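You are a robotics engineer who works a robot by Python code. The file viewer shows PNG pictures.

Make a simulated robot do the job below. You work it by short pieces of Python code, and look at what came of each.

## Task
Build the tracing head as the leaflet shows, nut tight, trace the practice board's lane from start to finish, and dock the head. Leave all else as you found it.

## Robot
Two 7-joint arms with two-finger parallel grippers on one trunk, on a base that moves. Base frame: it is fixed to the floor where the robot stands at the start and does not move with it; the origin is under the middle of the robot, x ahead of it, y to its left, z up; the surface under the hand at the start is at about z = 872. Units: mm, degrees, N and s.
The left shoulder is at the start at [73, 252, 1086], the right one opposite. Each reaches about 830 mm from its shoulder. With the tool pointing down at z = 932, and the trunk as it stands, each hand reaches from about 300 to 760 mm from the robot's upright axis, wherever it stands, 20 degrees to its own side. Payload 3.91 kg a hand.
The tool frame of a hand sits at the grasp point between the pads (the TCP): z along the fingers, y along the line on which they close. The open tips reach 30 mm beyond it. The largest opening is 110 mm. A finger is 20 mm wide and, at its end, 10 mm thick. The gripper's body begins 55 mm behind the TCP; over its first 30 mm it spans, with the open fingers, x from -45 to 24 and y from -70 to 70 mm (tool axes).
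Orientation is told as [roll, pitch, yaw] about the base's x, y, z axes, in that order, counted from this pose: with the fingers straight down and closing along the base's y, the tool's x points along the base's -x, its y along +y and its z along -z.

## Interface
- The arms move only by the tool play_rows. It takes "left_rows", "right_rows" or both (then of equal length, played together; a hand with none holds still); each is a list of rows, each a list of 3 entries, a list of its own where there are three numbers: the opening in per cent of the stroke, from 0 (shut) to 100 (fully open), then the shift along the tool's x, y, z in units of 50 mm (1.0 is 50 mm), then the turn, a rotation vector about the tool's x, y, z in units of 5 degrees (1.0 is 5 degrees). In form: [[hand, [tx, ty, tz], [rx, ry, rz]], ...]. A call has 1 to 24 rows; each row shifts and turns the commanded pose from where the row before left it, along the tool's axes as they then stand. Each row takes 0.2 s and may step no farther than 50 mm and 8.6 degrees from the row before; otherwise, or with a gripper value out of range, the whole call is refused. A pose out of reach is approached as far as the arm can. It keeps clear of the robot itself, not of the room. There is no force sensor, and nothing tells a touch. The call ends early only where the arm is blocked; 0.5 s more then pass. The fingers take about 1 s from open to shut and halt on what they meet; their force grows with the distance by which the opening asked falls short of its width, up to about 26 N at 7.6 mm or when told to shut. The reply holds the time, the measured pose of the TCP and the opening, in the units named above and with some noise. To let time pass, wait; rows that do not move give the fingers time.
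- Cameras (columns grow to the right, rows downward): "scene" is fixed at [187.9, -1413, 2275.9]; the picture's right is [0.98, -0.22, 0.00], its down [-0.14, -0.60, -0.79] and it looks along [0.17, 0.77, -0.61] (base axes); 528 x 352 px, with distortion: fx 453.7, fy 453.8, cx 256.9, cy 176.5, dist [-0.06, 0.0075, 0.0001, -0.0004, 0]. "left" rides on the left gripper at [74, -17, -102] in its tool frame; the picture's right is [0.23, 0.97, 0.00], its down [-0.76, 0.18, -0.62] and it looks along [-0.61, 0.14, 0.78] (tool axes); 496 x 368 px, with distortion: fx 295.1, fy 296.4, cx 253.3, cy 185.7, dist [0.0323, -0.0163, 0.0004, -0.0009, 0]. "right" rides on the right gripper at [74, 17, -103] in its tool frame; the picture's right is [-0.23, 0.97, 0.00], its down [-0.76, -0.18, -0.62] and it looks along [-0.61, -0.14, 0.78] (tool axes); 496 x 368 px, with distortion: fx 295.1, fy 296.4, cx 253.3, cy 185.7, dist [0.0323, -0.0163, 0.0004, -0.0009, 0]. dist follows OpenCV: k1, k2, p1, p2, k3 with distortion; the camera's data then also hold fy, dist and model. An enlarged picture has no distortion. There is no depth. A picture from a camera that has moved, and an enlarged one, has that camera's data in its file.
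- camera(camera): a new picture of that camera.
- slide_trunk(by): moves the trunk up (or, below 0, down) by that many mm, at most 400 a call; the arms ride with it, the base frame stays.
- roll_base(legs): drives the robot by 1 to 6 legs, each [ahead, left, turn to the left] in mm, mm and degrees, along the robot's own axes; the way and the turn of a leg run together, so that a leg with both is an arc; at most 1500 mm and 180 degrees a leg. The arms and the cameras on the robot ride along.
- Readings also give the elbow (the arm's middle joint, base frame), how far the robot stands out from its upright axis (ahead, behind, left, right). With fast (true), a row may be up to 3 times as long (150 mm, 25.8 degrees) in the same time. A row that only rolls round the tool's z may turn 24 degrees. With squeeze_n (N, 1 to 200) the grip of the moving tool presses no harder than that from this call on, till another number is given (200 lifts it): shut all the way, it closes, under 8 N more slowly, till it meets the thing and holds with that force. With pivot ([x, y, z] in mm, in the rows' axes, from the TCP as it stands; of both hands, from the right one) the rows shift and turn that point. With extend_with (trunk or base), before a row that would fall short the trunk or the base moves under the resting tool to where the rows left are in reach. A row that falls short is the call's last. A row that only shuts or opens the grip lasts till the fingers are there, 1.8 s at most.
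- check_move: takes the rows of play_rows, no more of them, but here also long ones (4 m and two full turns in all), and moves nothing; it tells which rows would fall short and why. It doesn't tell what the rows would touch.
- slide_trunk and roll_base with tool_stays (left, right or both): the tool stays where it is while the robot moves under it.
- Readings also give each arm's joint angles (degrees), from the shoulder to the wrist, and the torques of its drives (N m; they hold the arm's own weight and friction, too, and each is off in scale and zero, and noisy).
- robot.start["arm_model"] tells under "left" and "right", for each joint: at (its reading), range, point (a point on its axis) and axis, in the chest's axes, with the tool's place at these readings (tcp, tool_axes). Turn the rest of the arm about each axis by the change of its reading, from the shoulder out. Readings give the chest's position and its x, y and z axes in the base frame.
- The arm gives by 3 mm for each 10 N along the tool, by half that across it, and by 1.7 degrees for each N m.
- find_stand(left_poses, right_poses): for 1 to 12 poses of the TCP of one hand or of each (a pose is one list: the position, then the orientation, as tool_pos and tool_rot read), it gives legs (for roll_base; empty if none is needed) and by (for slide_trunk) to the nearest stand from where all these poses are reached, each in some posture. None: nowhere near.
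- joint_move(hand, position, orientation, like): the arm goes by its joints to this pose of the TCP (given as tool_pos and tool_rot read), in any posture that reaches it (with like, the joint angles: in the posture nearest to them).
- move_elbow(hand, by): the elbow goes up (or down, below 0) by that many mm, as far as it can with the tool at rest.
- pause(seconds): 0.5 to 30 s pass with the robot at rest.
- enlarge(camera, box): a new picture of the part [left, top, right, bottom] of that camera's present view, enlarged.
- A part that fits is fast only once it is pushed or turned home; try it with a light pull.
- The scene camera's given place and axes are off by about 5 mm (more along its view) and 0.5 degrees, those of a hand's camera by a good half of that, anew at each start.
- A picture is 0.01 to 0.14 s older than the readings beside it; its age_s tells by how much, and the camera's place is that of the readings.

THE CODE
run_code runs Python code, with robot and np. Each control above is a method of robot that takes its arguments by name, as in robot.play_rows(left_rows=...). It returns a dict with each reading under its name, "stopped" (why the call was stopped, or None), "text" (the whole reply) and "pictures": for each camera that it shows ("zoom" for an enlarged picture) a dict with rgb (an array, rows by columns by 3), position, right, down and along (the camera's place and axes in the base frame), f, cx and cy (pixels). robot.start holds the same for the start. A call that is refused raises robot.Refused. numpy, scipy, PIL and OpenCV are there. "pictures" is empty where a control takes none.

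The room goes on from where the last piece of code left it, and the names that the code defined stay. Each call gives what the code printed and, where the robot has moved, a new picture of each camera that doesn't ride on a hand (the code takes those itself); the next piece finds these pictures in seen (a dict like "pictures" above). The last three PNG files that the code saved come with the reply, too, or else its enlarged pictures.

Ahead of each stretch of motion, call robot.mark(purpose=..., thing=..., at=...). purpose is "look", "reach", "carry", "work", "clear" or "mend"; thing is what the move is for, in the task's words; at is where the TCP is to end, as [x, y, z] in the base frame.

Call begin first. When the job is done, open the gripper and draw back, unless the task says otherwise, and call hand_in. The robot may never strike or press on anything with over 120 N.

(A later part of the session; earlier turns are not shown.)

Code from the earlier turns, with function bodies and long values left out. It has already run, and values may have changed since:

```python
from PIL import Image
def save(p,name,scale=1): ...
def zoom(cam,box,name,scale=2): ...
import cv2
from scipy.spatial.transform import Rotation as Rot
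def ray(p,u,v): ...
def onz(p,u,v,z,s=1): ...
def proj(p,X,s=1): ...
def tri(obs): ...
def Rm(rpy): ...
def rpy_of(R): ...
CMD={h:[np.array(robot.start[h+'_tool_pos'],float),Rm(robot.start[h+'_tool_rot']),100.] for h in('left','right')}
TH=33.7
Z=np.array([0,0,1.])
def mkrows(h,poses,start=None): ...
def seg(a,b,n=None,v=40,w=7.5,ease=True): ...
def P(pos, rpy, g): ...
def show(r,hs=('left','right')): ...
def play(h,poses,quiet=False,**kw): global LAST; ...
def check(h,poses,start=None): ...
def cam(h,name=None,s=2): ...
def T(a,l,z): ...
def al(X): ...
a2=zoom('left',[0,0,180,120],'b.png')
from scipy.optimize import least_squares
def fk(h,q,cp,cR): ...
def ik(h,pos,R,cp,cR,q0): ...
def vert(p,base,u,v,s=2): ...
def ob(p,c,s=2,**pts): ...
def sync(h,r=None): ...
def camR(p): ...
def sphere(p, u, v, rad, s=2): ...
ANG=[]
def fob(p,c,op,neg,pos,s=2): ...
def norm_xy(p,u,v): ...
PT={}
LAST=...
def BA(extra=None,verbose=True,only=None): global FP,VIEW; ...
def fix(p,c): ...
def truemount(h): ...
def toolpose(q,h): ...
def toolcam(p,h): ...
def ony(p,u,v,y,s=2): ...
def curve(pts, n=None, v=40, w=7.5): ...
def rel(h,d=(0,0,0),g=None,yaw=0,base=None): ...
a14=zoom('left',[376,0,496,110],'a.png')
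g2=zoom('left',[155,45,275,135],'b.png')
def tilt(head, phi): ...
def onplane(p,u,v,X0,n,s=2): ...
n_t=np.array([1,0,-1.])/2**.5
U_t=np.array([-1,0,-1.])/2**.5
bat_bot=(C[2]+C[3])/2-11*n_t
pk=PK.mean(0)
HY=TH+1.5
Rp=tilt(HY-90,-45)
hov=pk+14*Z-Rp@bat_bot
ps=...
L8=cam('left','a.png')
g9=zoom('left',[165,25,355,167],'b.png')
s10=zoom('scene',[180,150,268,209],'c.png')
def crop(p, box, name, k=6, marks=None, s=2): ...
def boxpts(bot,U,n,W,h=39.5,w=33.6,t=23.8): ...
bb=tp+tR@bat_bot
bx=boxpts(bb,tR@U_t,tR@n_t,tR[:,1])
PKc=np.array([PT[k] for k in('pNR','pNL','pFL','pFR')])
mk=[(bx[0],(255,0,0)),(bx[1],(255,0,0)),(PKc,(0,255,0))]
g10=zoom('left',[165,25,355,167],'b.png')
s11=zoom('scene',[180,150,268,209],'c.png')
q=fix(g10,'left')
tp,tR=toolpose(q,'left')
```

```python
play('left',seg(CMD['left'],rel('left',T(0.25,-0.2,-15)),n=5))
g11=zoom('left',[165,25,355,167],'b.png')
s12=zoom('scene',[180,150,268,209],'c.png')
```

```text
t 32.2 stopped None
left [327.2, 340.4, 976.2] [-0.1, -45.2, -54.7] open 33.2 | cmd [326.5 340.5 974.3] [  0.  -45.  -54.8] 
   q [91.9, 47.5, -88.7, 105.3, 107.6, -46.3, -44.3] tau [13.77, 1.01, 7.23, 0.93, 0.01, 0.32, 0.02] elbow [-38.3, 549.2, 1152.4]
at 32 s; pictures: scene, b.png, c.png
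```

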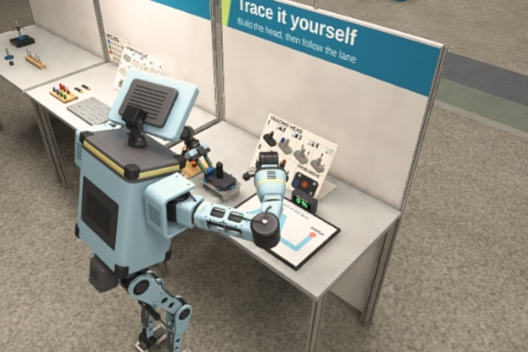

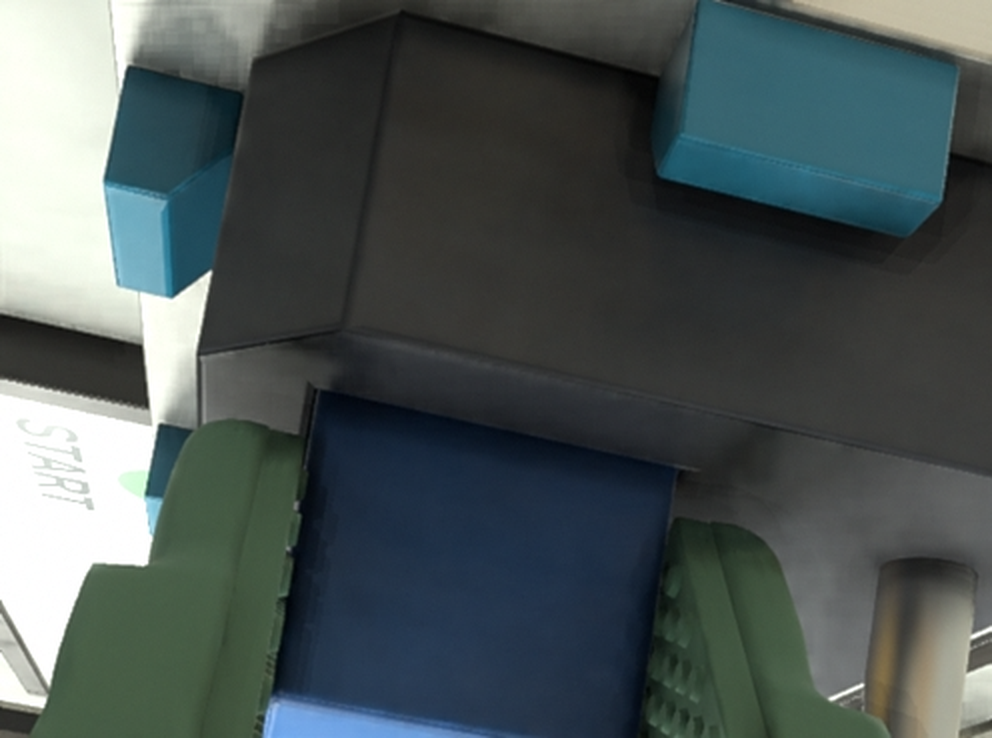

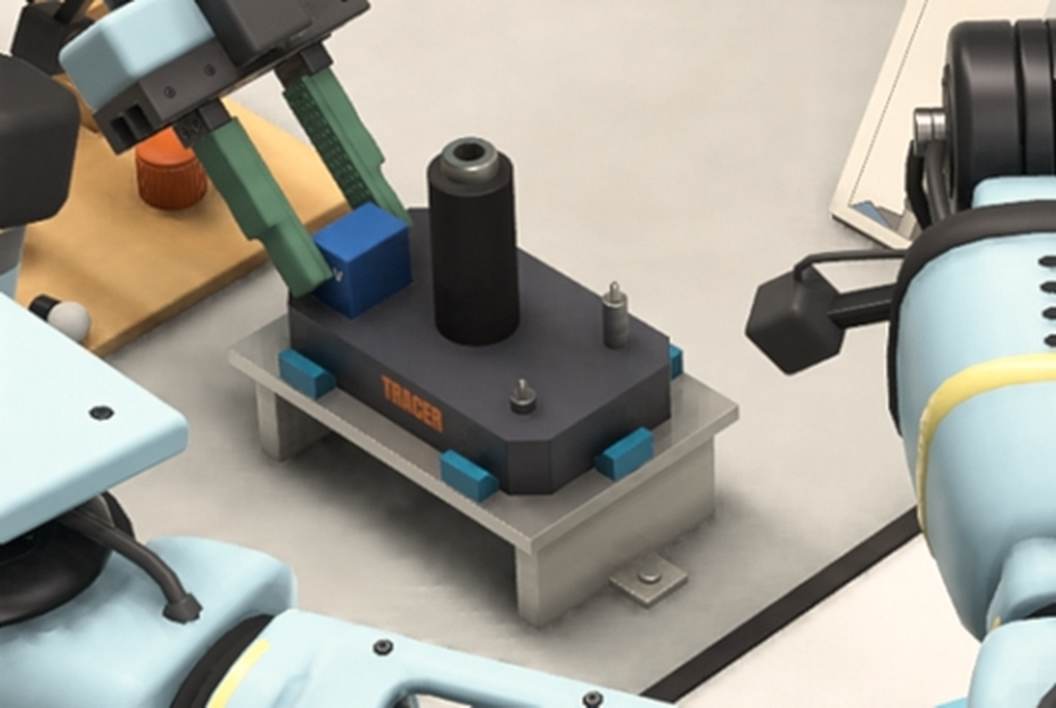

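```python
def pnp(p,h,pts,s=2,sp=1.0,sr=.15,X=None):
    # camera pose against known points, with the reading as prior
    X=X or PT; q0=fix(p,h); R=camR(q0); o=q0['position']
    W=np.array([X[k] for k in pts]); xy=np.array([norm_xy(p,(u+.5)/s-.5,(v+.5)/s-.5) for u,v in pts.values()])
    def f(z):
        Rr=R@Rot.from_rotvec(z[3:],degrees=True).as_matrix(); y=(W-o-z[:3])@Rr
        return np.r_[((y[:,:2]/y[:,2:]-xy)/.0012).ravel(),z[:3]/sp,z[3:]/sr]
    sol=least_squares(f,np.zeros(6),loss='soft_l1'); q=dict(q0); q['position']=o+sol.x[:3]
    q['right'],q['down'],q['along']=(R@Rot.from_rotvec(sol.x[3:],degrees=True).as_matrix()).T
    print('pnp shift',al(sol.x[:3]),np.round(sol.x[3:],2).tolist(),'res',np.round(sol.fun[:-6],1)); return q
q=pnp(g11,'left',dict(pNL=(308,381),pFL=(699,470),cNL=(342,329),cNL2=(199,355)))
tp,tR=toolpose(q,'left'); print(al(tp),'bottom',al(tp+tR@bat_bot),'finger corner',al(tp+tR@np.array([10,0,30])))
def wrench(h,r1,r0):
    cp=np.array(r1['chest position']); cR=np.array(r1['chest axes']).T; q=np.array(r1[h+'_joint angles'],float); p,R,_=fk(h,q,cp,cR); J=[]
    for i in range(7):
        d=np.zeros(7); d[i]=.01; p2,R2,_=fk(h,q+d,cp,cR); J.append((p2-p)/1000/np.radians(.01))
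    J=np.array(J); dt=np.array(r1[h+'_joint torques'])-np.array(r0[h+'_joint torques']); w=1/np.array([.5,.5,.3,.3,.1,.1,.05])
    F=np.linalg.lstsq(J*w[:,None],dt*w,rcond=None)[0]; return al(F)  # force by the hand on the world
print(wrench('left',LAST,{'left_joint torques':[14.94, 0.71, 8.61, 1.41, 0.33, 0.54, -0.03]}))
```

```text
pnp shift [ 1.4 -1.2  0.1] [-0.03, -0.02, 0.02] res [ 0.6  0.1 -1.   0.   1.1 -0.1 -0.7 -0. ]
[462.6 101.8 974.8] bottom [463.1  78.3 932.4] finger corner [462.9  87.5 946.6]
[ 0.7 -0.1 -3.5]
at 32 s; pictures: none, as the robot has not moved
```

```python
robot.mark(purpose='work',thing='blue block',at=list(CMD['left'][0]+8*Z))
c=rel('left',g=40); c2=rel('left',(0,0,4),base=c); c3=rel('left',(0,0,8),base=c)
play('left',[c,c2,c3])
g12=zoom('left',[165,25,355,167],'b.png')
s13=zoom('scene',[180,150,268,209],'c.png'); FREE=LAST
```

```text
t 33.3 stopped None
left [327.6, 339.7, 980.4] [0.4, -45.1, -55.1] open 40.4 | cmd [326.5 340.5 982.3] [  0.  -45.  -54.8] 
   q [92.5, 47.7, -88.6, 105.9, 106.9, -46.6, -43.3] tau [14.74, 1.23, 8.48, 1.72, 0.41, 0.43, 0.02] elbow [-38.8, 552.7, 1158.2]
at 33 s; pictures: scene, b.png, c.png
```

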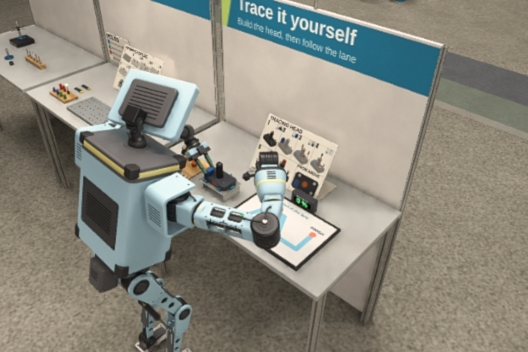

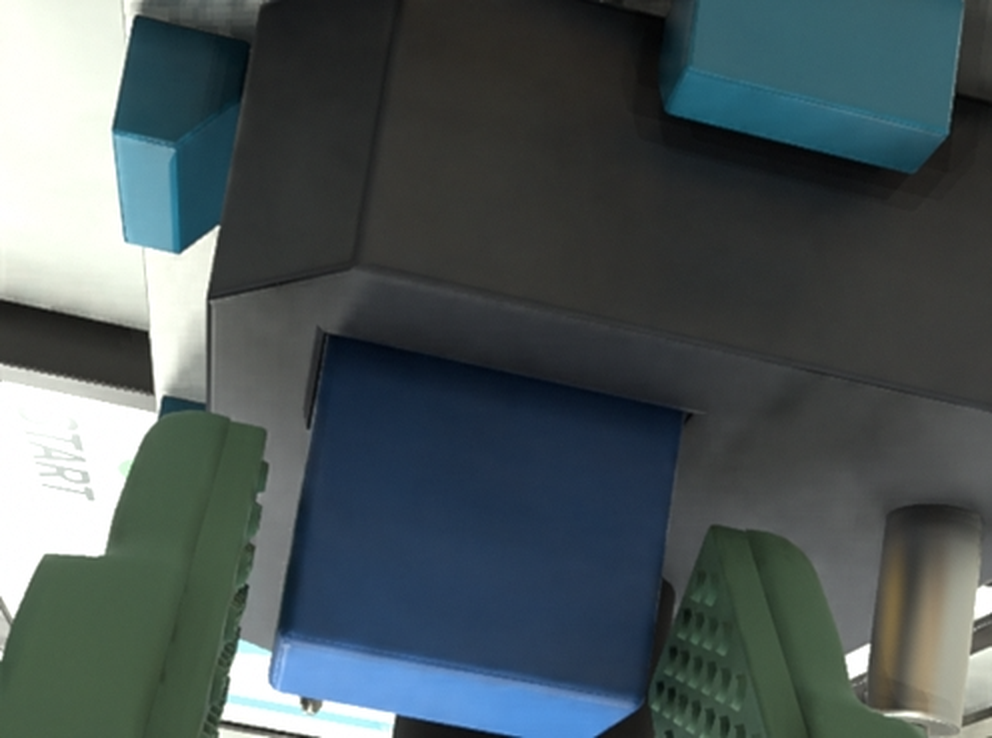

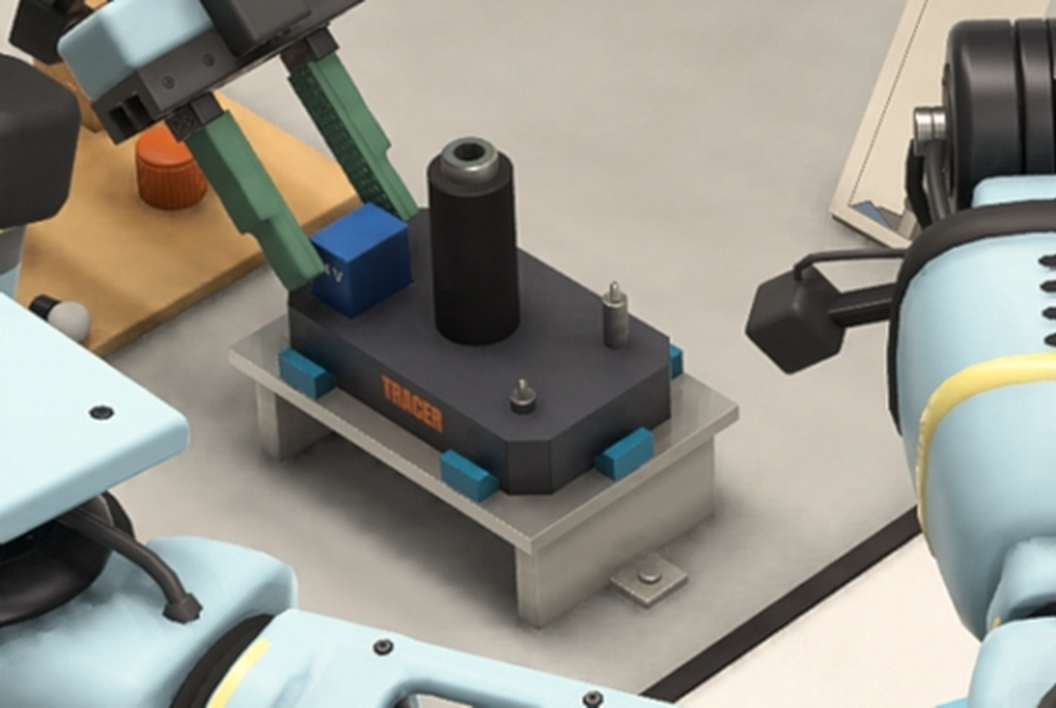

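```python
robot.mark(purpose='work',thing='blue block',at=list(CMD['left'][0]-10*Z))
play('left',[rel('left',g=0)],squeeze_n=24)
play('left',seg(CMD['left'],rel('left',(0,0,-10)),n=5,ease=False))
print('F',wrench('left',LAST,FREE))
g13=zoom('left',[165,45,355,187],'b.png')
s14=zoom('scene',[180,150,268,209],'c.png')
```

```text
t 33.9 stopped None
left [327.1, 341.2, 980.8] [0.4, -45.1, -55.1] open 32.9 | cmd [326.5 340.5 982.3] [  0.  -45.  -54.8] 
   q [92.5, 47.7, -88.5, 105.8, 107.1, -46.7, -43.5] tau [14.74, 0.61, 8.2, 2.02, 0.26, 0.48, 0.15] elbow [-38.8, 552.7, 1158.2]
t 35.4 stopped None
left [326.7, 340.6, 976.9] [-0.1, -45.3, -54.9] open 32.8 | cmd [326.5 340.5 972.3] [  0.  -45.  -54.8] 
   q [91.7, 47.4, -88.4, 105.1, 107.4, -46.7, -44.2] tau [12.26, -0.17, 5.43, 0.74, -0.28, 0.12, 0.03] elbow [-39.7, 548.4, 1152.0]
F [ 2.4 -3.2 -9. ]
at 35 s; pictures: scene, b.png, c.png
```

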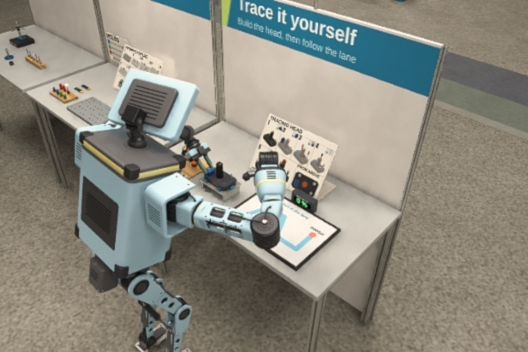

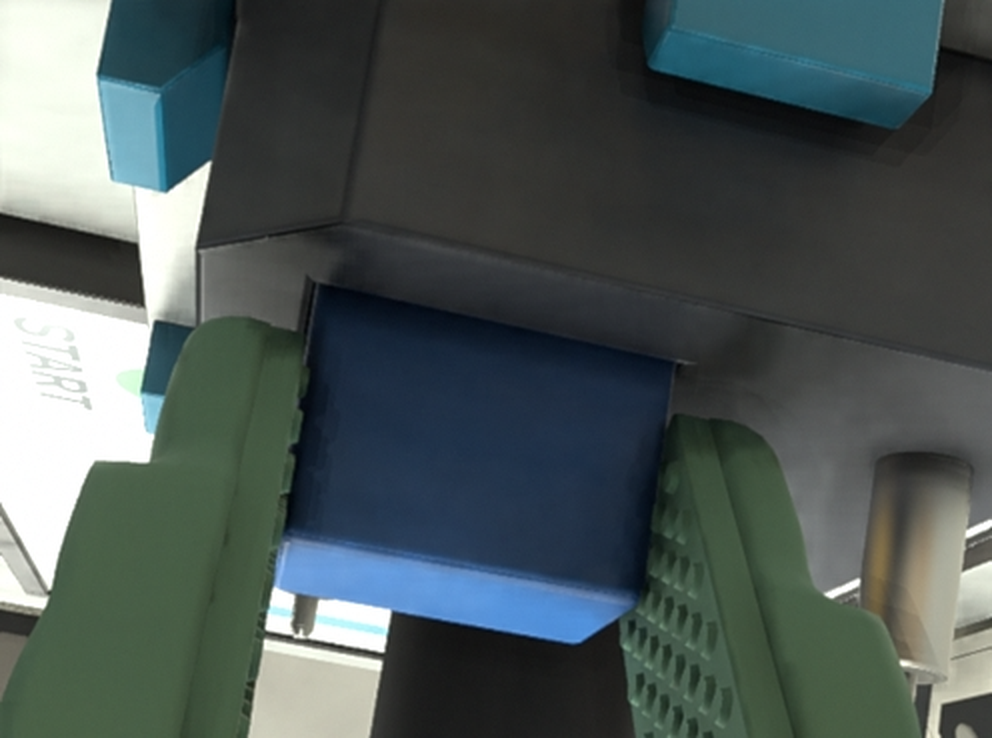

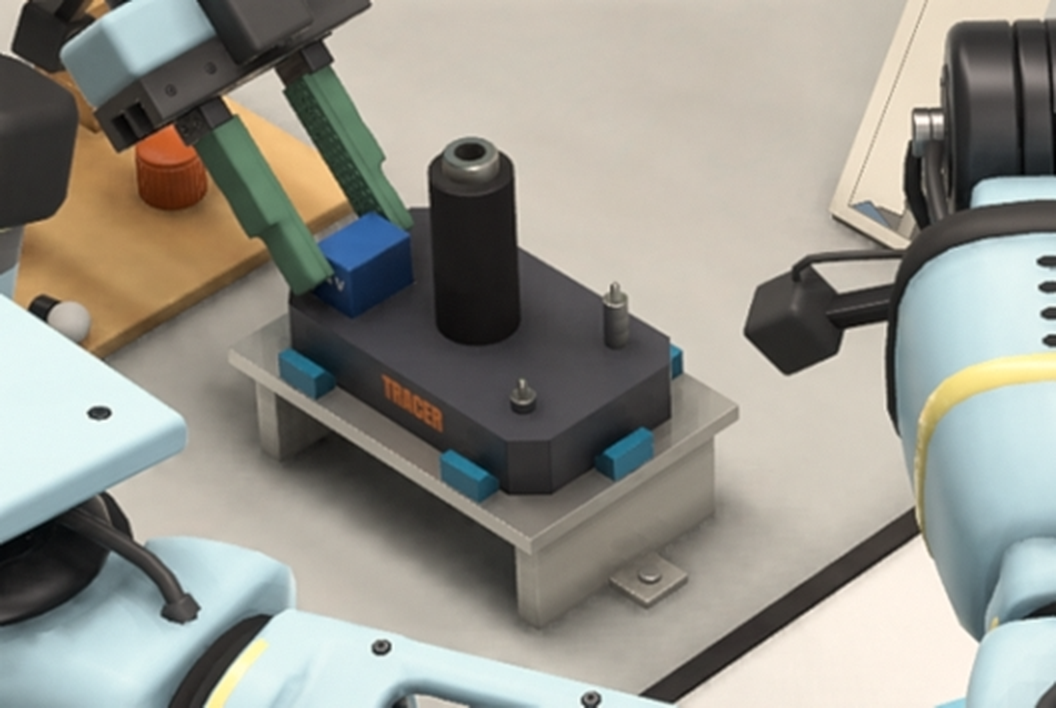

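```python
play('left',seg(CMD['left'],rel('left',(0,0,-4.5)),n=3,ease=False))
print('F',wrench('left',LAST,FREE))
g14=zoom('left',[165,45,355,187],'b.png')
```

```text
t 36.1 stopped None
left [326.1, 340.7, 974.8] [0.1, -45.4, -55.0] open 32.8 | cmd [326.5 340.5 967.8] [  0.  -45.  -54.8] 
   q [91.3, 47.3, -88.2, 104.8, 107.5, -46.6, -44.9] tau [9.57, 1.06, 4.02, -0.37, -0.77, -0.1, -0.02] elbow [-35.7, 550.3, 1148.1]
F [  4.   -2.7 -13.7]
at 36 s; pictures: scene, b.png
```

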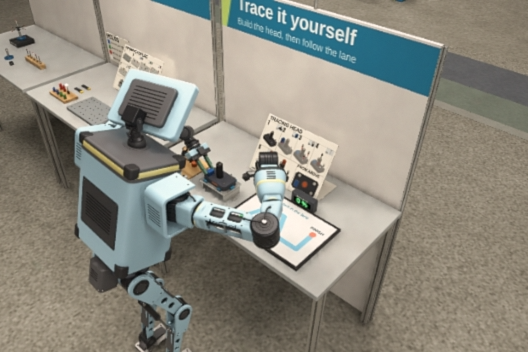

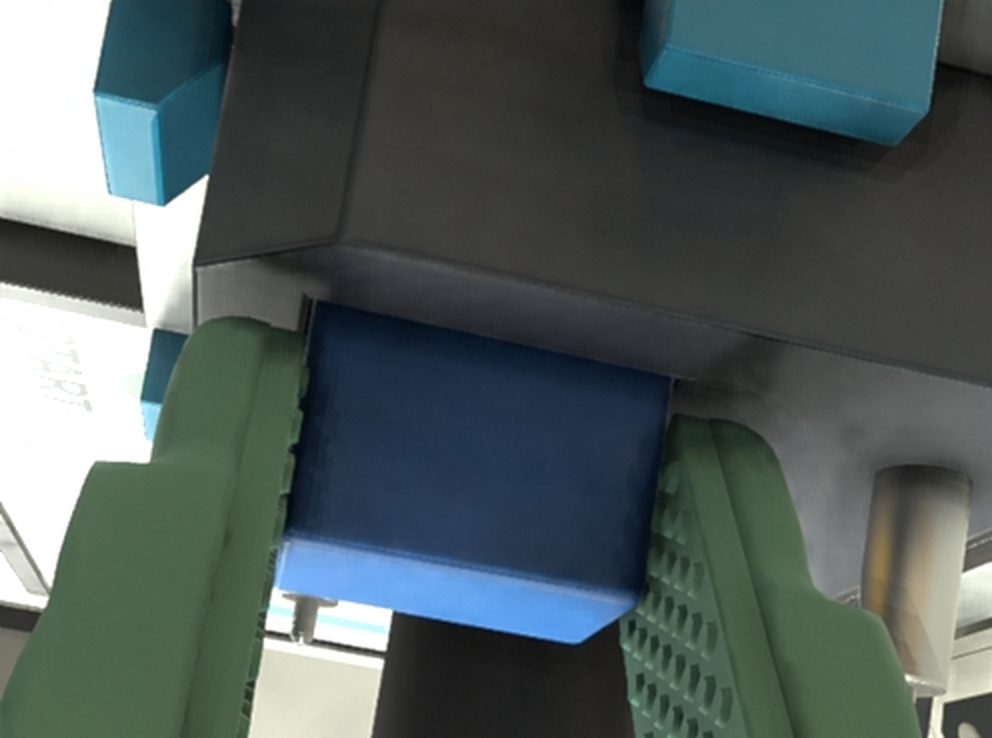

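```python
play('left',seg(CMD['left'],rel('left',(0,0,-3.5)),n=2,ease=False))
print('F',wrench('left',LAST,FREE))
g15=zoom('left',[165,45,355,187],'b.png')
```

```text
t 36.7 stopped None
left [325.9, 340.8, 974.6] [0.3, -45.6, -55.1] open 32.8 | cmd [326.5 340.5 964.3] [  0.  -45.  -54.8] 
   q [91.0, 47.5, -88.0, 104.7, 107.8, -46.4, -45.5] tau [7.58, 1.78, 1.5, -1.52, -1.38, -0.77, -0.09] elbow [-42.8, 551.6, 1146.9]
F [  4.6  -1.2 -19.7]
at 37 s; pictures: scene, b.png
```

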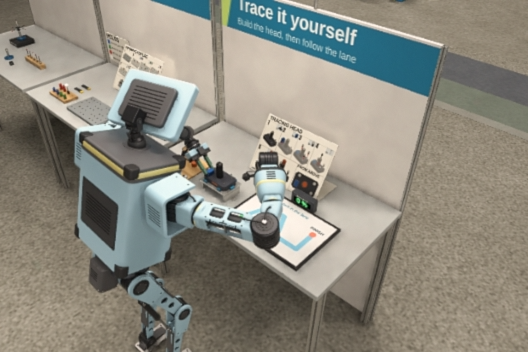

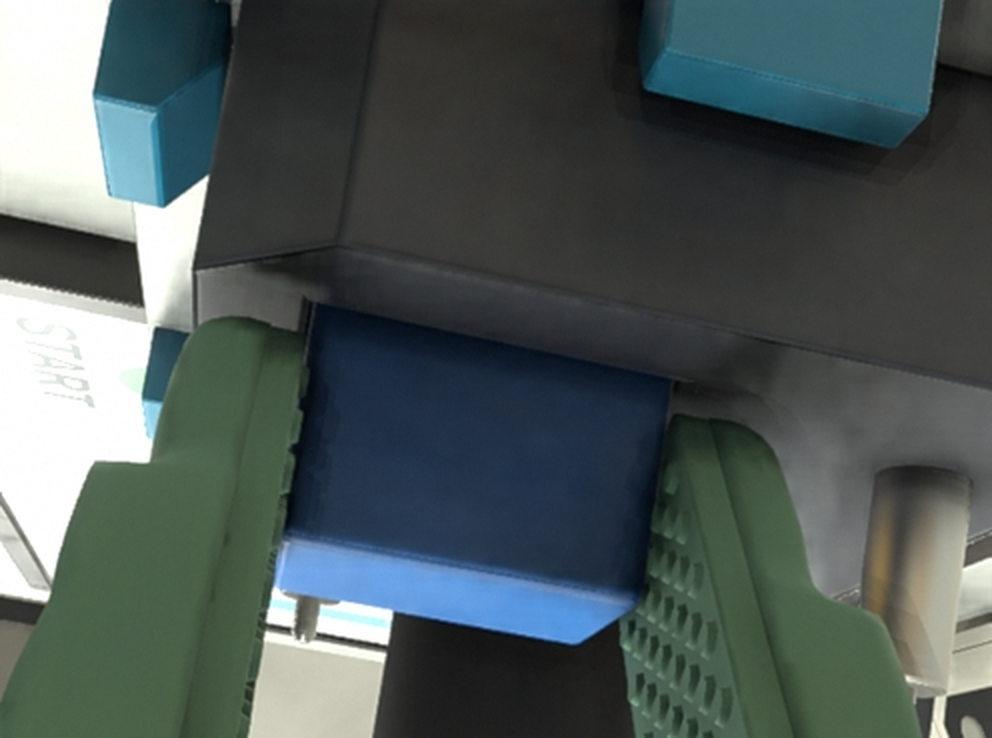

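```python
robot.mark(purpose='work',thing='blue block',at=list(CMD['left'][0]+13*Z))
play('left',seg(CMD['left'],rel('left',(0,0,13)),n=4))
print('F',wrench('left',LAST,FREE))
g16=zoom('left',[165,45,355,187],'b.png')
s15=zoom('scene',[180,150,268,209],'c.png')
```

```text
t 37.9 stopped None
left [327.8, 339.4, 975.7] [-0.1, -44.5, -54.8] open 32.8 | cmd [326.5 340.5 977.3] [  0.  -45.  -54.8] 
   q [91.9, 47.1, -88.3, 105.3, 106.4, -47.2, -43.1] tau [16.78, 0.26, 9.66, 2.02, 0.62, 0.89, 0.0] elbow [-38.6, 550.7, 1151.5]
F [ 0.6 -1.4  2.8]
at 38 s; pictures: scene, b.png, c.png
```

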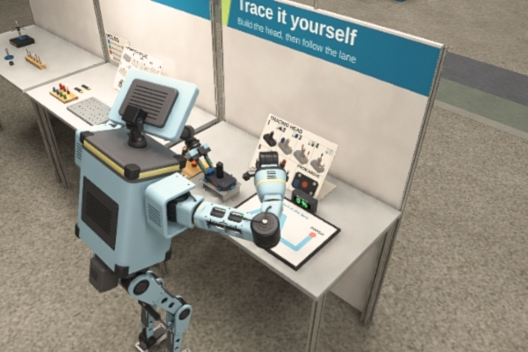

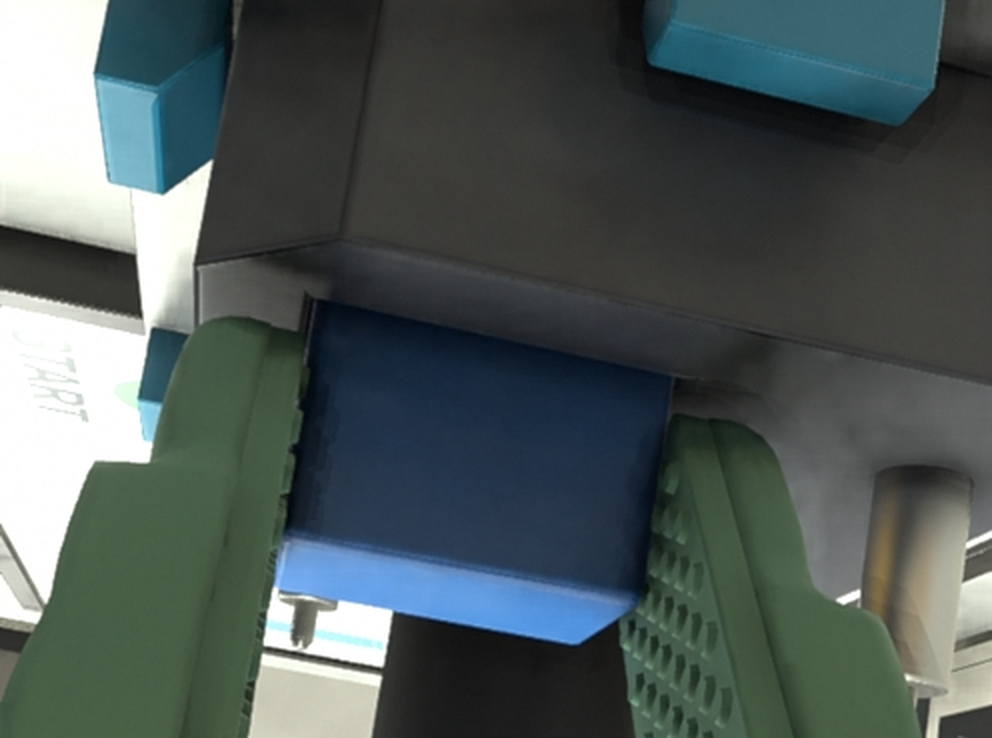

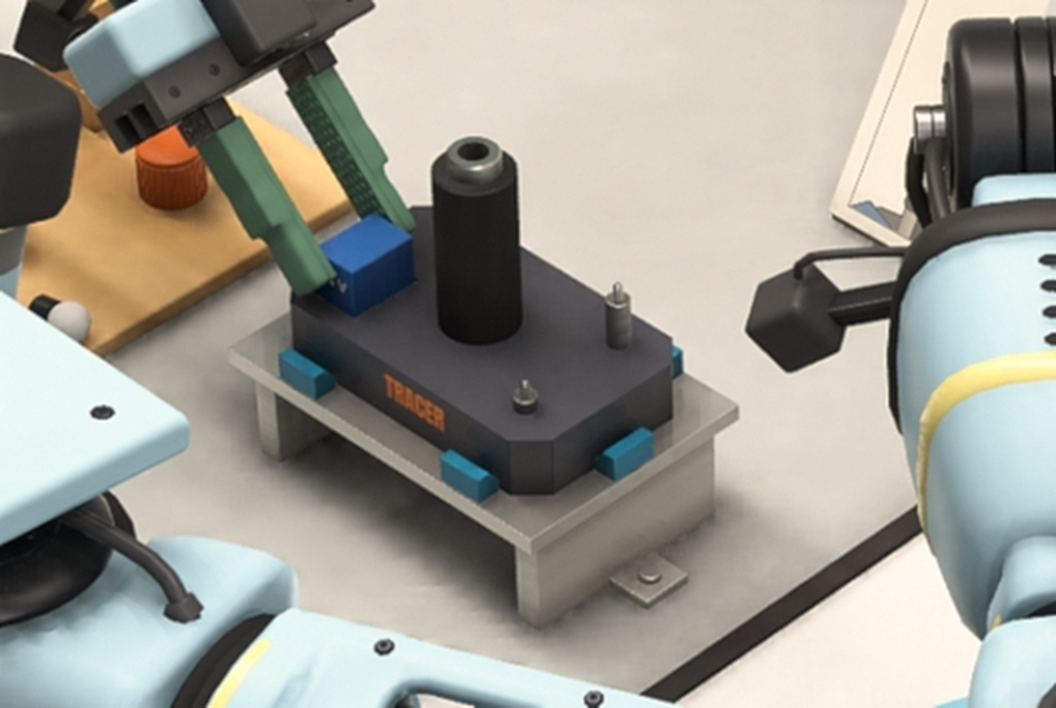

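```python
robot.mark(purpose='clear',thing='blue block',at=list(CMD['left'][0]+T(0,25,35)))
c=rel('left',(0,0,-2.5)); c2=rel('left',g=44,base=c)
play('left',[c,c2],quiet=True)
g17=zoom('left',[165,45,355,187],'b.png')
m3=PT['m3'].copy(); print(al(m3),al(PT['k1']),al(PT['k2']))
pre=m3+T(0,0,18+32)
ps=curve([CMD['left'],rel('left',T(0,50,70)),P(T(420,260,1030),tilt(TH-25,-12),40),P(pre+55*Z,[0,0,TH],36),P(pre,[0,0,TH],36)],v=42,w=7.5)
r=check('left',ps)
if 'every row' in r['text']:
    robot.mark(purpose='reach',thing='marker',at=list(m3+18*Z))
    play('left',ps)
    L9=cam('left','a.png')
    k1=zoom('left',[170,50,340,180],'c.png')
```

```text
[407.6 342.4 888.3] [413.9 213.  879.2] [433.6 282.5 879.1]
every row is in reach
t 42.5 stopped None
left [150.4, 509.8, 937.7] [-0.3, 0.1, 33.5] open 36.4 | cmd [149.1 511.  938.3] [ 0.   0.  33.7] 
   q [103.5, 66.6, -102.0, 115.1, 82.4, -76.7, 48.9] tau [11.84, 0.72, 7.78, 1.16, -0.04, 0.04, -0.06] elbow [-144.5, 562.0, 1201.2]
at 43 s; pictures: scene, b.png, a.png, c.png
```

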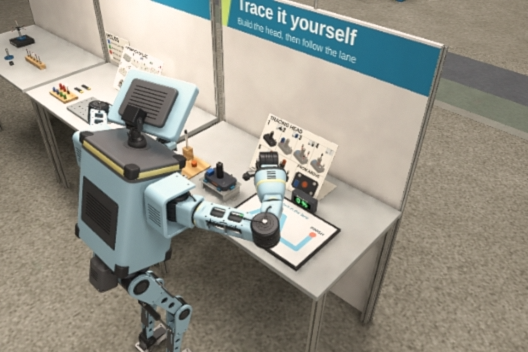

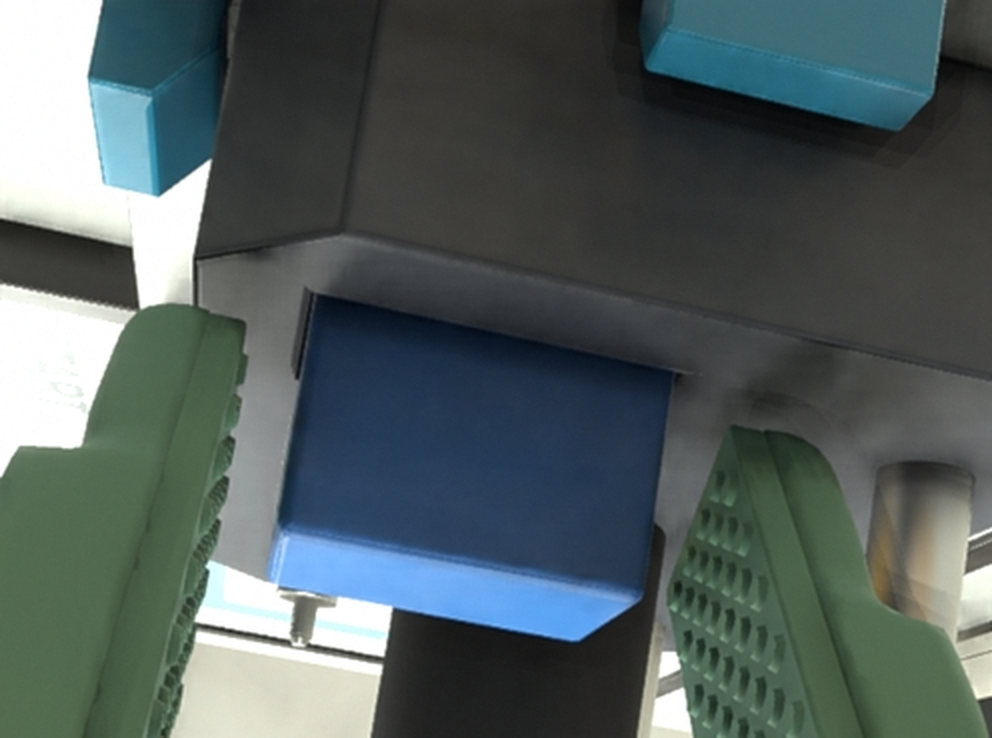

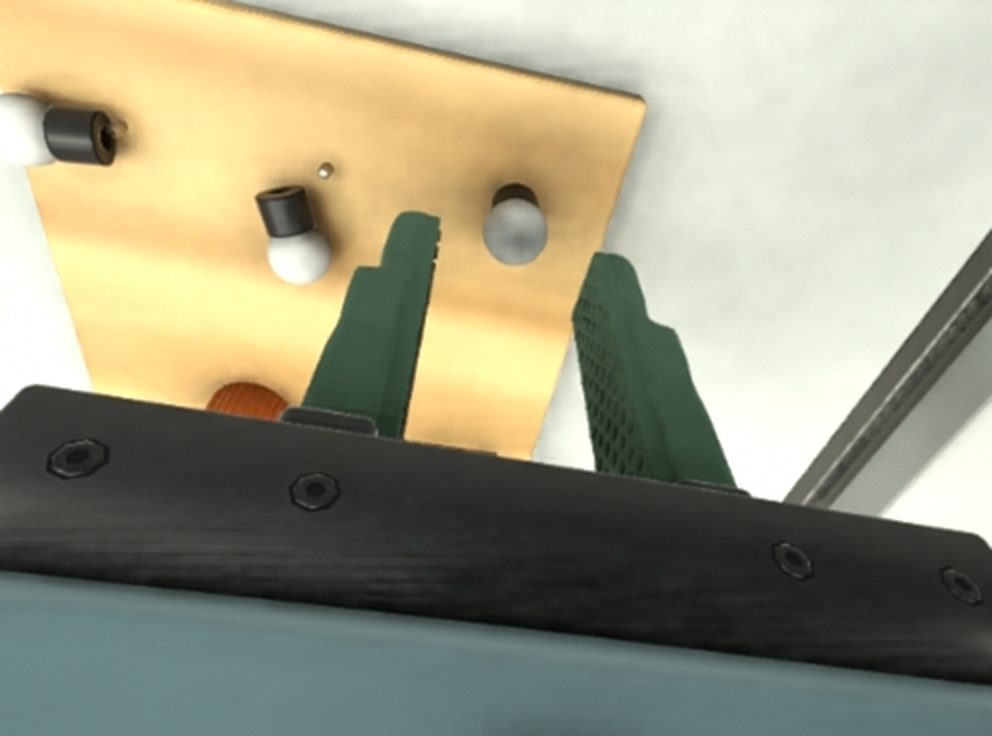

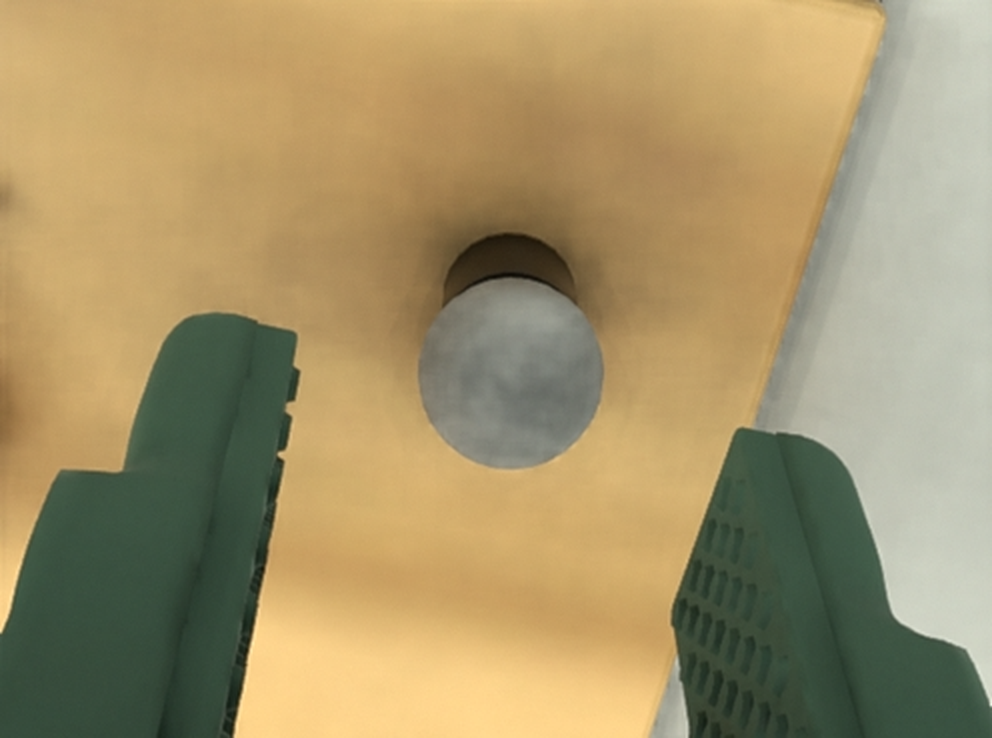

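```python
from scipy.ndimage import map_coordinates,gaussian_filter
def sphere(p,u,v,rad,s=2,lo=.8,hi=1.2):
    im=p['rgb'].astype(float); g=np.stack([gaussian_filter(im[...,i],0.8) for i in range(3)])
    u0,v0,r0=(u+.5)/s-.5,(v+.5)/s-.5,rad/s; pts=[]
    for a in np.radians(np.arange(0,360,4)):
        t=np.arange(r0*lo,r0*hi,.1); x=u0+t*np.cos(a); y=v0+t*np.sin(a)
        if x.min()<1 or y.min()<1 or x.max()>g.shape[2]-2 or y.max()>g.shape[1]-2: continue
        d=np.linalg.norm([np.gradient(map_coordinates(c,[y,x],order=3)) for c in g],axis=0); i=np.argmax(d); pts.append((x[i],y[i]))
    D=np.array([ray(p,*q)[1] for q in pts])
    def f(z):
        c=ray(p,z[0],z[1])[1]; return (np.arccos(np.clip(D@c,-1,1))-z[2])*p['f']
    z0=[u0,v0,float(np.median(np.arccos(D@ray(p,u0,v0)[1])))]
    sol=least_squares(f,z0,loss='soft_l1',f_scale=.5,x_scale=[1,1,1/p['f']]); sol=least_squares(f,sol.x,loss='cauchy',f_scale=.3,x_scale=[1,1,1/p['f']])
    return ((sol.x[0]+.5)*s-.5,(sol.x[1]+.5)*s-.5),sol.x[2],float(np.median(abs(sol.fun)))
kz1=k1
kz2=zoom('left',[100,60,200,150],'a.png'); kz3=zoom('left',[0,25,100,105],'b.png')
c,an,e=sphere(kz1,511,372,94); print(c,an,e); ob(kz1,'left',m3=c); ANG.append(('m3',kz1,an))
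ob(kz1,'left',rNL=(884,14))
```

```text
(np.float64(510.3201130729677), np.float64(374.61982827187927)) 0.053468818415256726 0.11134448256028708
at 43 s; pictures: a.png, b.png
```

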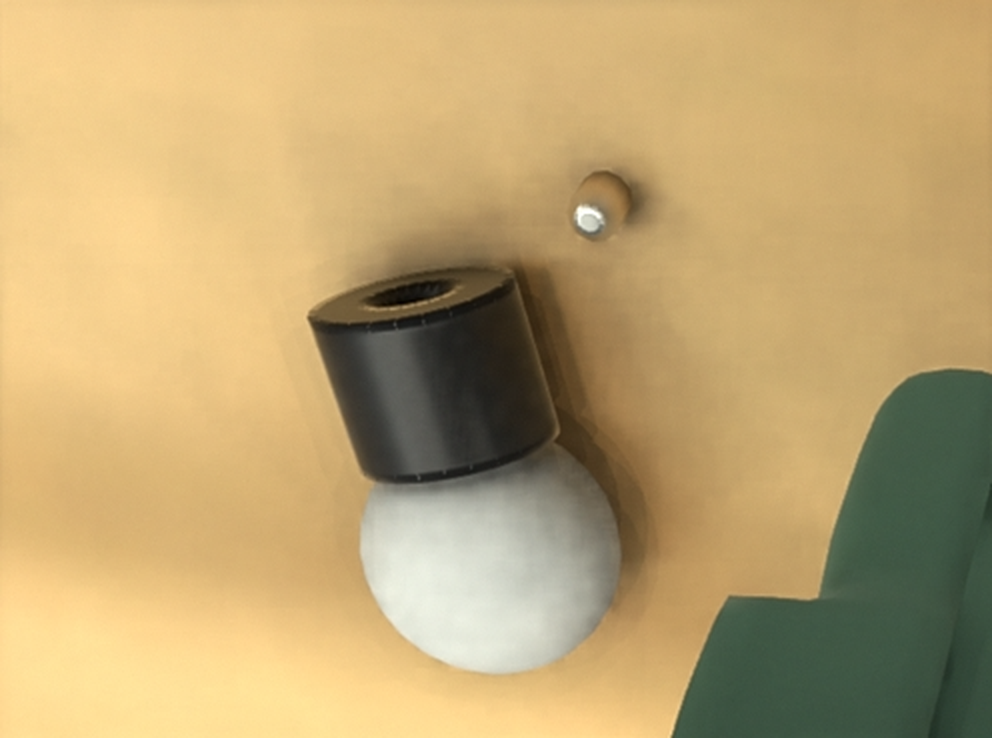

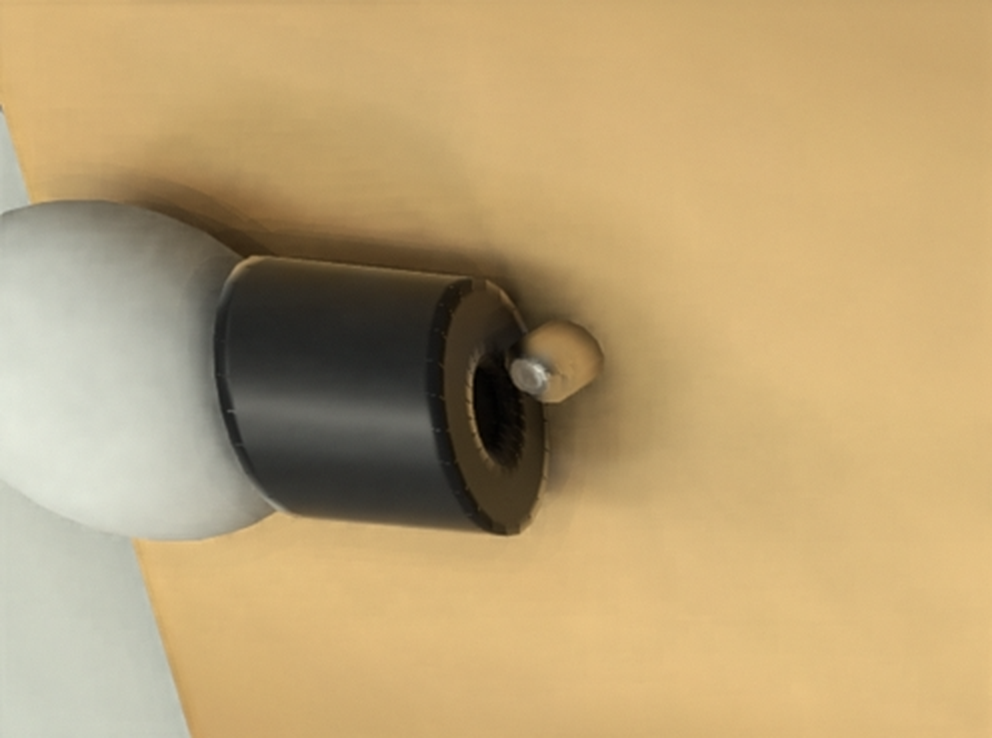

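```python
c,an,e=sphere(kz2,491,550,127); print(c,an,e); ob(kz2,'left',k2=c); ANG.append(('k2',kz2,an))
ob(kz2,'left',pin2=(590,220),k2b=(411,293)); ob(g2,'left',k2b=(732,440),pin1=(357,298)); ob(a14,'left',k2b=(855,376))
ob(kz3,'left',pin1=(528,374))
BA(only=('k','m','pin','rN','rack'))
tp,tR=toolpose(fix(kz1,'left'),'left'); print('tool by camera',al(tp),rpy_of(tR),'cmd',al(CMD['left'][0])); print('m3 in tool',tR.T@(PT['m3']-tp))
d=PT['k2']-PT['k2b']; print('k2 axis',al(d),np.linalg.norm(d),np.degrees(np.arctan2(d[1],d[0]))-TH)
k1b=onz(fix(kz3,'left'),497,408,PT['k1'][2]-(PT['k2'][2]-PT['k2b'][2]),2); d=PT['k1']-k1b; print('k1 axis',al(k1b),al(d),np.linalg.norm(d),np.degrees(np.arctan2(d[1],d[0]))-TH)
q=fix(g2,'left'); e=[onz(q,u,v,877,2) for u,v in((343,249),(340,381),(244,240),(240,372))]; d=e[2]+e[3]-e[0]-e[1]; print(np.degrees(np.arctan2(d[1],d[0]))-TH,np.linalg.norm(e[0]-e[1]),np.linalg.norm(d)/2)
q=fix(kz2,'left'); c=vert(q,PT['pin2'],604,198); print('pin base',al(c))
```

```text
(np.float64(492.28560143117426), np.float64(548.840183583187)) 0.046654790653806 0.1282165068589594
scene [-1.02, 0.16, -12.65, 0.01, -0.18, -0.85] [4.29, 4.33, 9.72, 0.12, 0.11, 0.2]
left [-1.38, 1.12, 2.32, -0.17, 0.23, -0.02] [0.37, 0.48, 0.67, 0.17, 0.14, 0.1]
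right [-0.0, -0.0, -0.0, -0.0, 0.0, -0.0] [2.0, 2.0, 2.0, 0.3, 0.3, 0.3]
finger [ 9.6  0.7 30. ] ball 17.76 res [-0.1 -0.1  0.6 -0.1  1.2 -0.1  0.1 -0.1 -0.1 -0.2 -0.1  0.4 -0.3  0.3
  0.1 -0.4  0.2 -0.1  0.3  0.3 -0.5  0.3 -0.3 -0.6 -0.1 -0.8 -0.2 -0.3
 -0.7  1. ]
  view [98.8, 456.3, 1039.7] [0.19, 0.22, -0.11, -0.02, 0.03, -0.06]
  view [109.5, 383.3, 1146.8] [0.05, -0.49, 0.28, 0.05, 0.04, -0.02]
  view [123.8, 465.7, 1018.7] [0.39, 0.25, 0.18, -0.03, 0.0, 0.01]
  view [128.5, 467.2, 1063.1] [-0.53, -0.58, 0.37, 0.06, -0.01, 0.06]
  view [137.0, 462.2, 1101.8] [-0.28, 0.43, -0.77, -0.07, -0.04, 0.03]
  view [141.0, 465.5, 1028.6] [0.57, 1.59, -0.42, -0.07, 0.04, 0.02]
  view [206.2, 379.8, 1218.6] [0.09, 0.41, 0.11, -0.02, 0.05, 0.04]
  view [209.5, 378.4, 1219.6] [-0.28, -0.66, 0.53, 0.09, -0.01, -0.0]
  view [245.5, 435.0, 1018.9] [-1.03, -0.79, 0.09, -0.0, -0.02, -0.05]
  view [291.9, 269.9, 1146.9] [-0.38, 0.69, 0.18, -0.05, -0.09, -0.02]
k1 [413.7 213.  879. ] [0.5 0.5 1.1] [0.2, 0.2]
k2 [433.4 282.5 878.9] [0.5 0.5 1.1] [0.1, 0.7, 0.4]
k2b [416.1 276.3 876.8] [0.5 0.5 1.1] [0.5, 0.2, 1.1]
m1 [410.7 232.5 887.8] [0.5 0.5 1.1] [0.3, 0.2, 0.3]
m2 [408.9 287.4 887.9] [0.5 0.5 1.1] [0.7, 2.1, 1.6, 0.6]
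m3 [407.4 342.3 888.4] [0.5 0.5 1.1] [0.5, 0.7, 0.5, 0.2, 0.5, 0.2]
pin1 [410.6 232.6 874.6] [0.6 0.5 1.2] [0.3, 0.2]
pin2 [409.  287.5 874.5] [0.5 0.5 1.1] [0.8, 0.5, 0.3]
pinF [511.1 -19.9 971.4] [1.  0.8 1.1] [0.1, 0.2]
pinL [510.8  78.6 972.6] [0.8 0.5 0.9] [0.2, 0.3]
pinN [456.8 -24.  956.4] [0.9 0.8 1.1] [0.0, 0.1]
rNL [371.7 369.5 872.1] [0.5 0.8 2. ] [0.5, 1.0, 0.5, 0.6]
rackFR [576.2 207.9 866.1] [0.9 0.8 1.5] [0.1, 0.6, 0.1, 2.6]
tool by camera [408.4 341.2 937.7] [-0.4  0.1 33.6] cmd [407.6 342.4 938.3]
m3 in tool [ 0.9  1.4 49.3]
k2 axis [17.3  6.2  2.1] 18.524360015269856 19.81979156202724
k1 axis [412.  231.9 877. ] [  1.7 -18.8   2.1] 19.004075045435712 -84.7862362060393
-81.9929095995416 14.76834396542531 10.847191765655767
pin base [409.  287.5 870.4]
at 43 s; pictures: none, as the robot has not moved
```

```python
d=CMD['left'][1]@np.array([0.8,1.2,31.5])
robot.mark(purpose='reach',thing='marker',at=list(CMD['left'][0]+d))
play('left',seg(CMD['left'],rel('left',d,g=28),n=4),quiet=True)
kz4=zoom('left',[190,90,320,190],'a.png')
c=proj(toolcam(kz4,'left'),[[0,0,18]],2)[0]; c,an,e=sphere(kz4,c[0],c[1],148); print(c,an,e)
o,dd=ray(toolcam(kz4,'left'),(c[0]+.5)/2-.5,(c[1]+.5)/2-.5); bt=o+dd*8.88/np.sin(an); print('ball in tool',bt)
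if abs(bt[1])<1.2 and abs(bt[0])<3:
    play('left',[rel('left',g=0)],squeeze_n=12)
    robot.mark(purpose='carry',thing='marker',at=list(PT['pinF']+28*Z))
    if 14<LAST['left_opening']<20:
        play('left',seg(CMD['left'],rel('left',(0,0,22)),n=3))
    kz5=zoom('left',[190,90,320,190],'b.png')
```

```text
(np.float64(471.59168767825855), np.float64(413.7688984788706)) 0.06427249608537731 0.20683926533095898
ball in tool [ 0.7 -1.8 17.4]
at 44 s; pictures: scene, a.png
```

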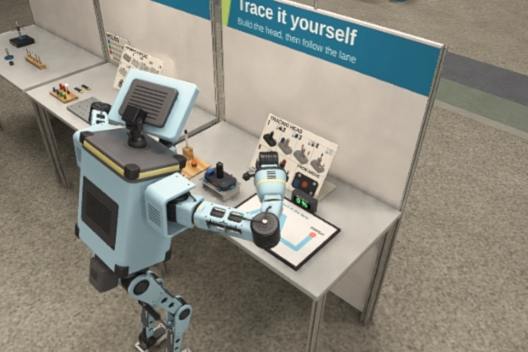

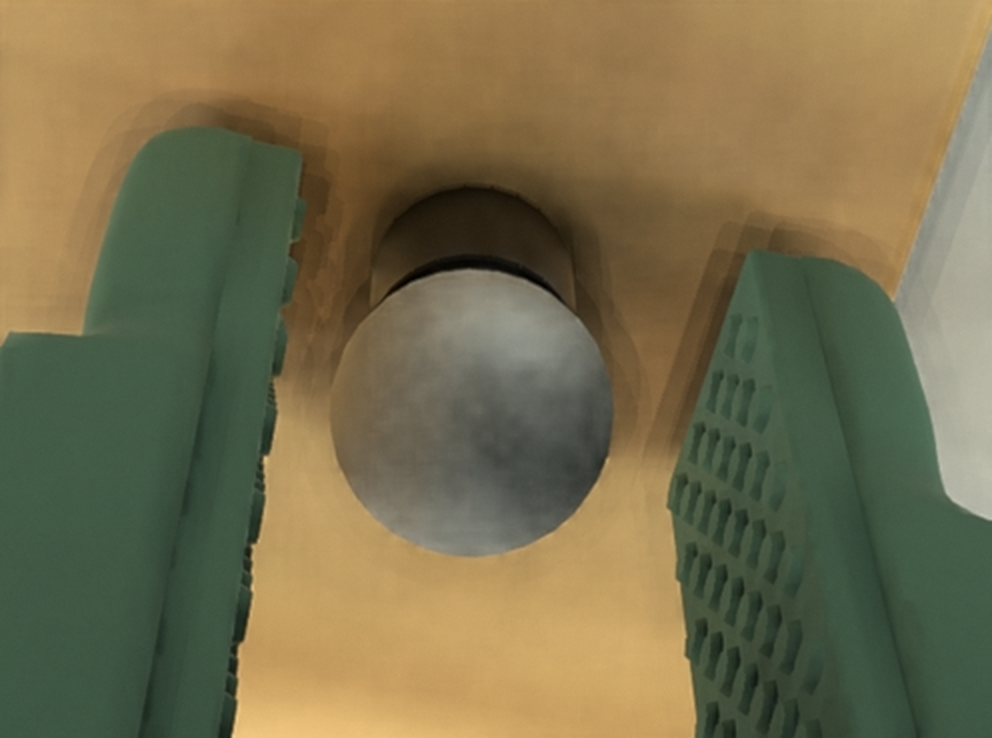

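```python
def ball_in_tool(guess,name=None,box=(190,90,320,190)):
    p=robot.enlarge(camera='left',box=list(box))['pictures']['zoom']
    if name: save(p,name,2)
    q=toolcam(p,'left'); c=proj(q,[guess],2)[0]; rad=2*p['f']*8.88/np.linalg.norm(np.array(guess)-q['position'])
    c,an,e=sphere(p,c[0],c[1],rad,lo=.75,hi=1.25); c,an,e=sphere(p,c[0],c[1],rad,lo=.9,hi=1.1)
    o,dd=ray(q,(c[0]+.5)/2-.5,(c[1]+.5)/2-.5); bt=o+dd*8.88/np.sin(an); print('ball in tool',bt,'fit',round(e,2),'| on y=0:',o+dd*(-o[1]/dd[1])); return bt,p
robot.mark(purpose='reach',thing='marker',at=list(CMD['left'][0]))
play('left',[rel('left',CMD['left'][1]@np.array([0.4,-1.5,0]),g=23)],quiet=True)
bt,kz4=ball_in_tool([0,0,17.5],'a.png')
if abs(bt[1])<1.0:
    play('left',[rel('left',g=0)],squeeze_n=12)
    robot.mark(purpose='carry',thing='marker',at=list(PT['pinF']+28*Z))
    if 14<LAST['left_opening']<20:
        play('left',seg(CMD['left'],rel('left',(0,0,22)),n=3))
    bt,kz5=ball_in_tool([0,0,17.5],'b.png')
```

```text
ball in tool [ 1.3 -0.  16.7] fit 0.15 | on y=0: [ 1.2  0.  16.9]
t 45.5 stopped None
left [149.4, 511.4, 906.2] [-0.1, -0.1, 33.5] open 16.6 | cmd [148.3 510.1 906.8] [ 0.   0.  33.7] 
   q [101.7, 65.4, -105.3, 113.4, 79.5, -72.5, 49.3] tau [11.6, 0.7, 7.39, 1.03, 0.02, -0.02, 0.04] elbow [-138.5, 560.7, 1193.7]
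t 46.5 stopped None
left [149.7, 510.4, 927.8] [-0.1, -0.1, 33.5] open 16.6 | cmd [148.3 510.1 928.8] [ 0.   0.  33.7] 
   q [103.6, 66.4, -103.6, 114.8, 81.4, -75.3, 49.1] tau [12.09, 0.79, 8.21, 0.49, 0.11, -0.14, -0.04] elbow [-145.0, 560.1, 1199.1]
ball in tool [ 1.3 -0.2 16.8] fit 0.24 | on y=0: [ 0.6  0.  17.9]
at 47 s; pictures: scene, a.png, b.png
```

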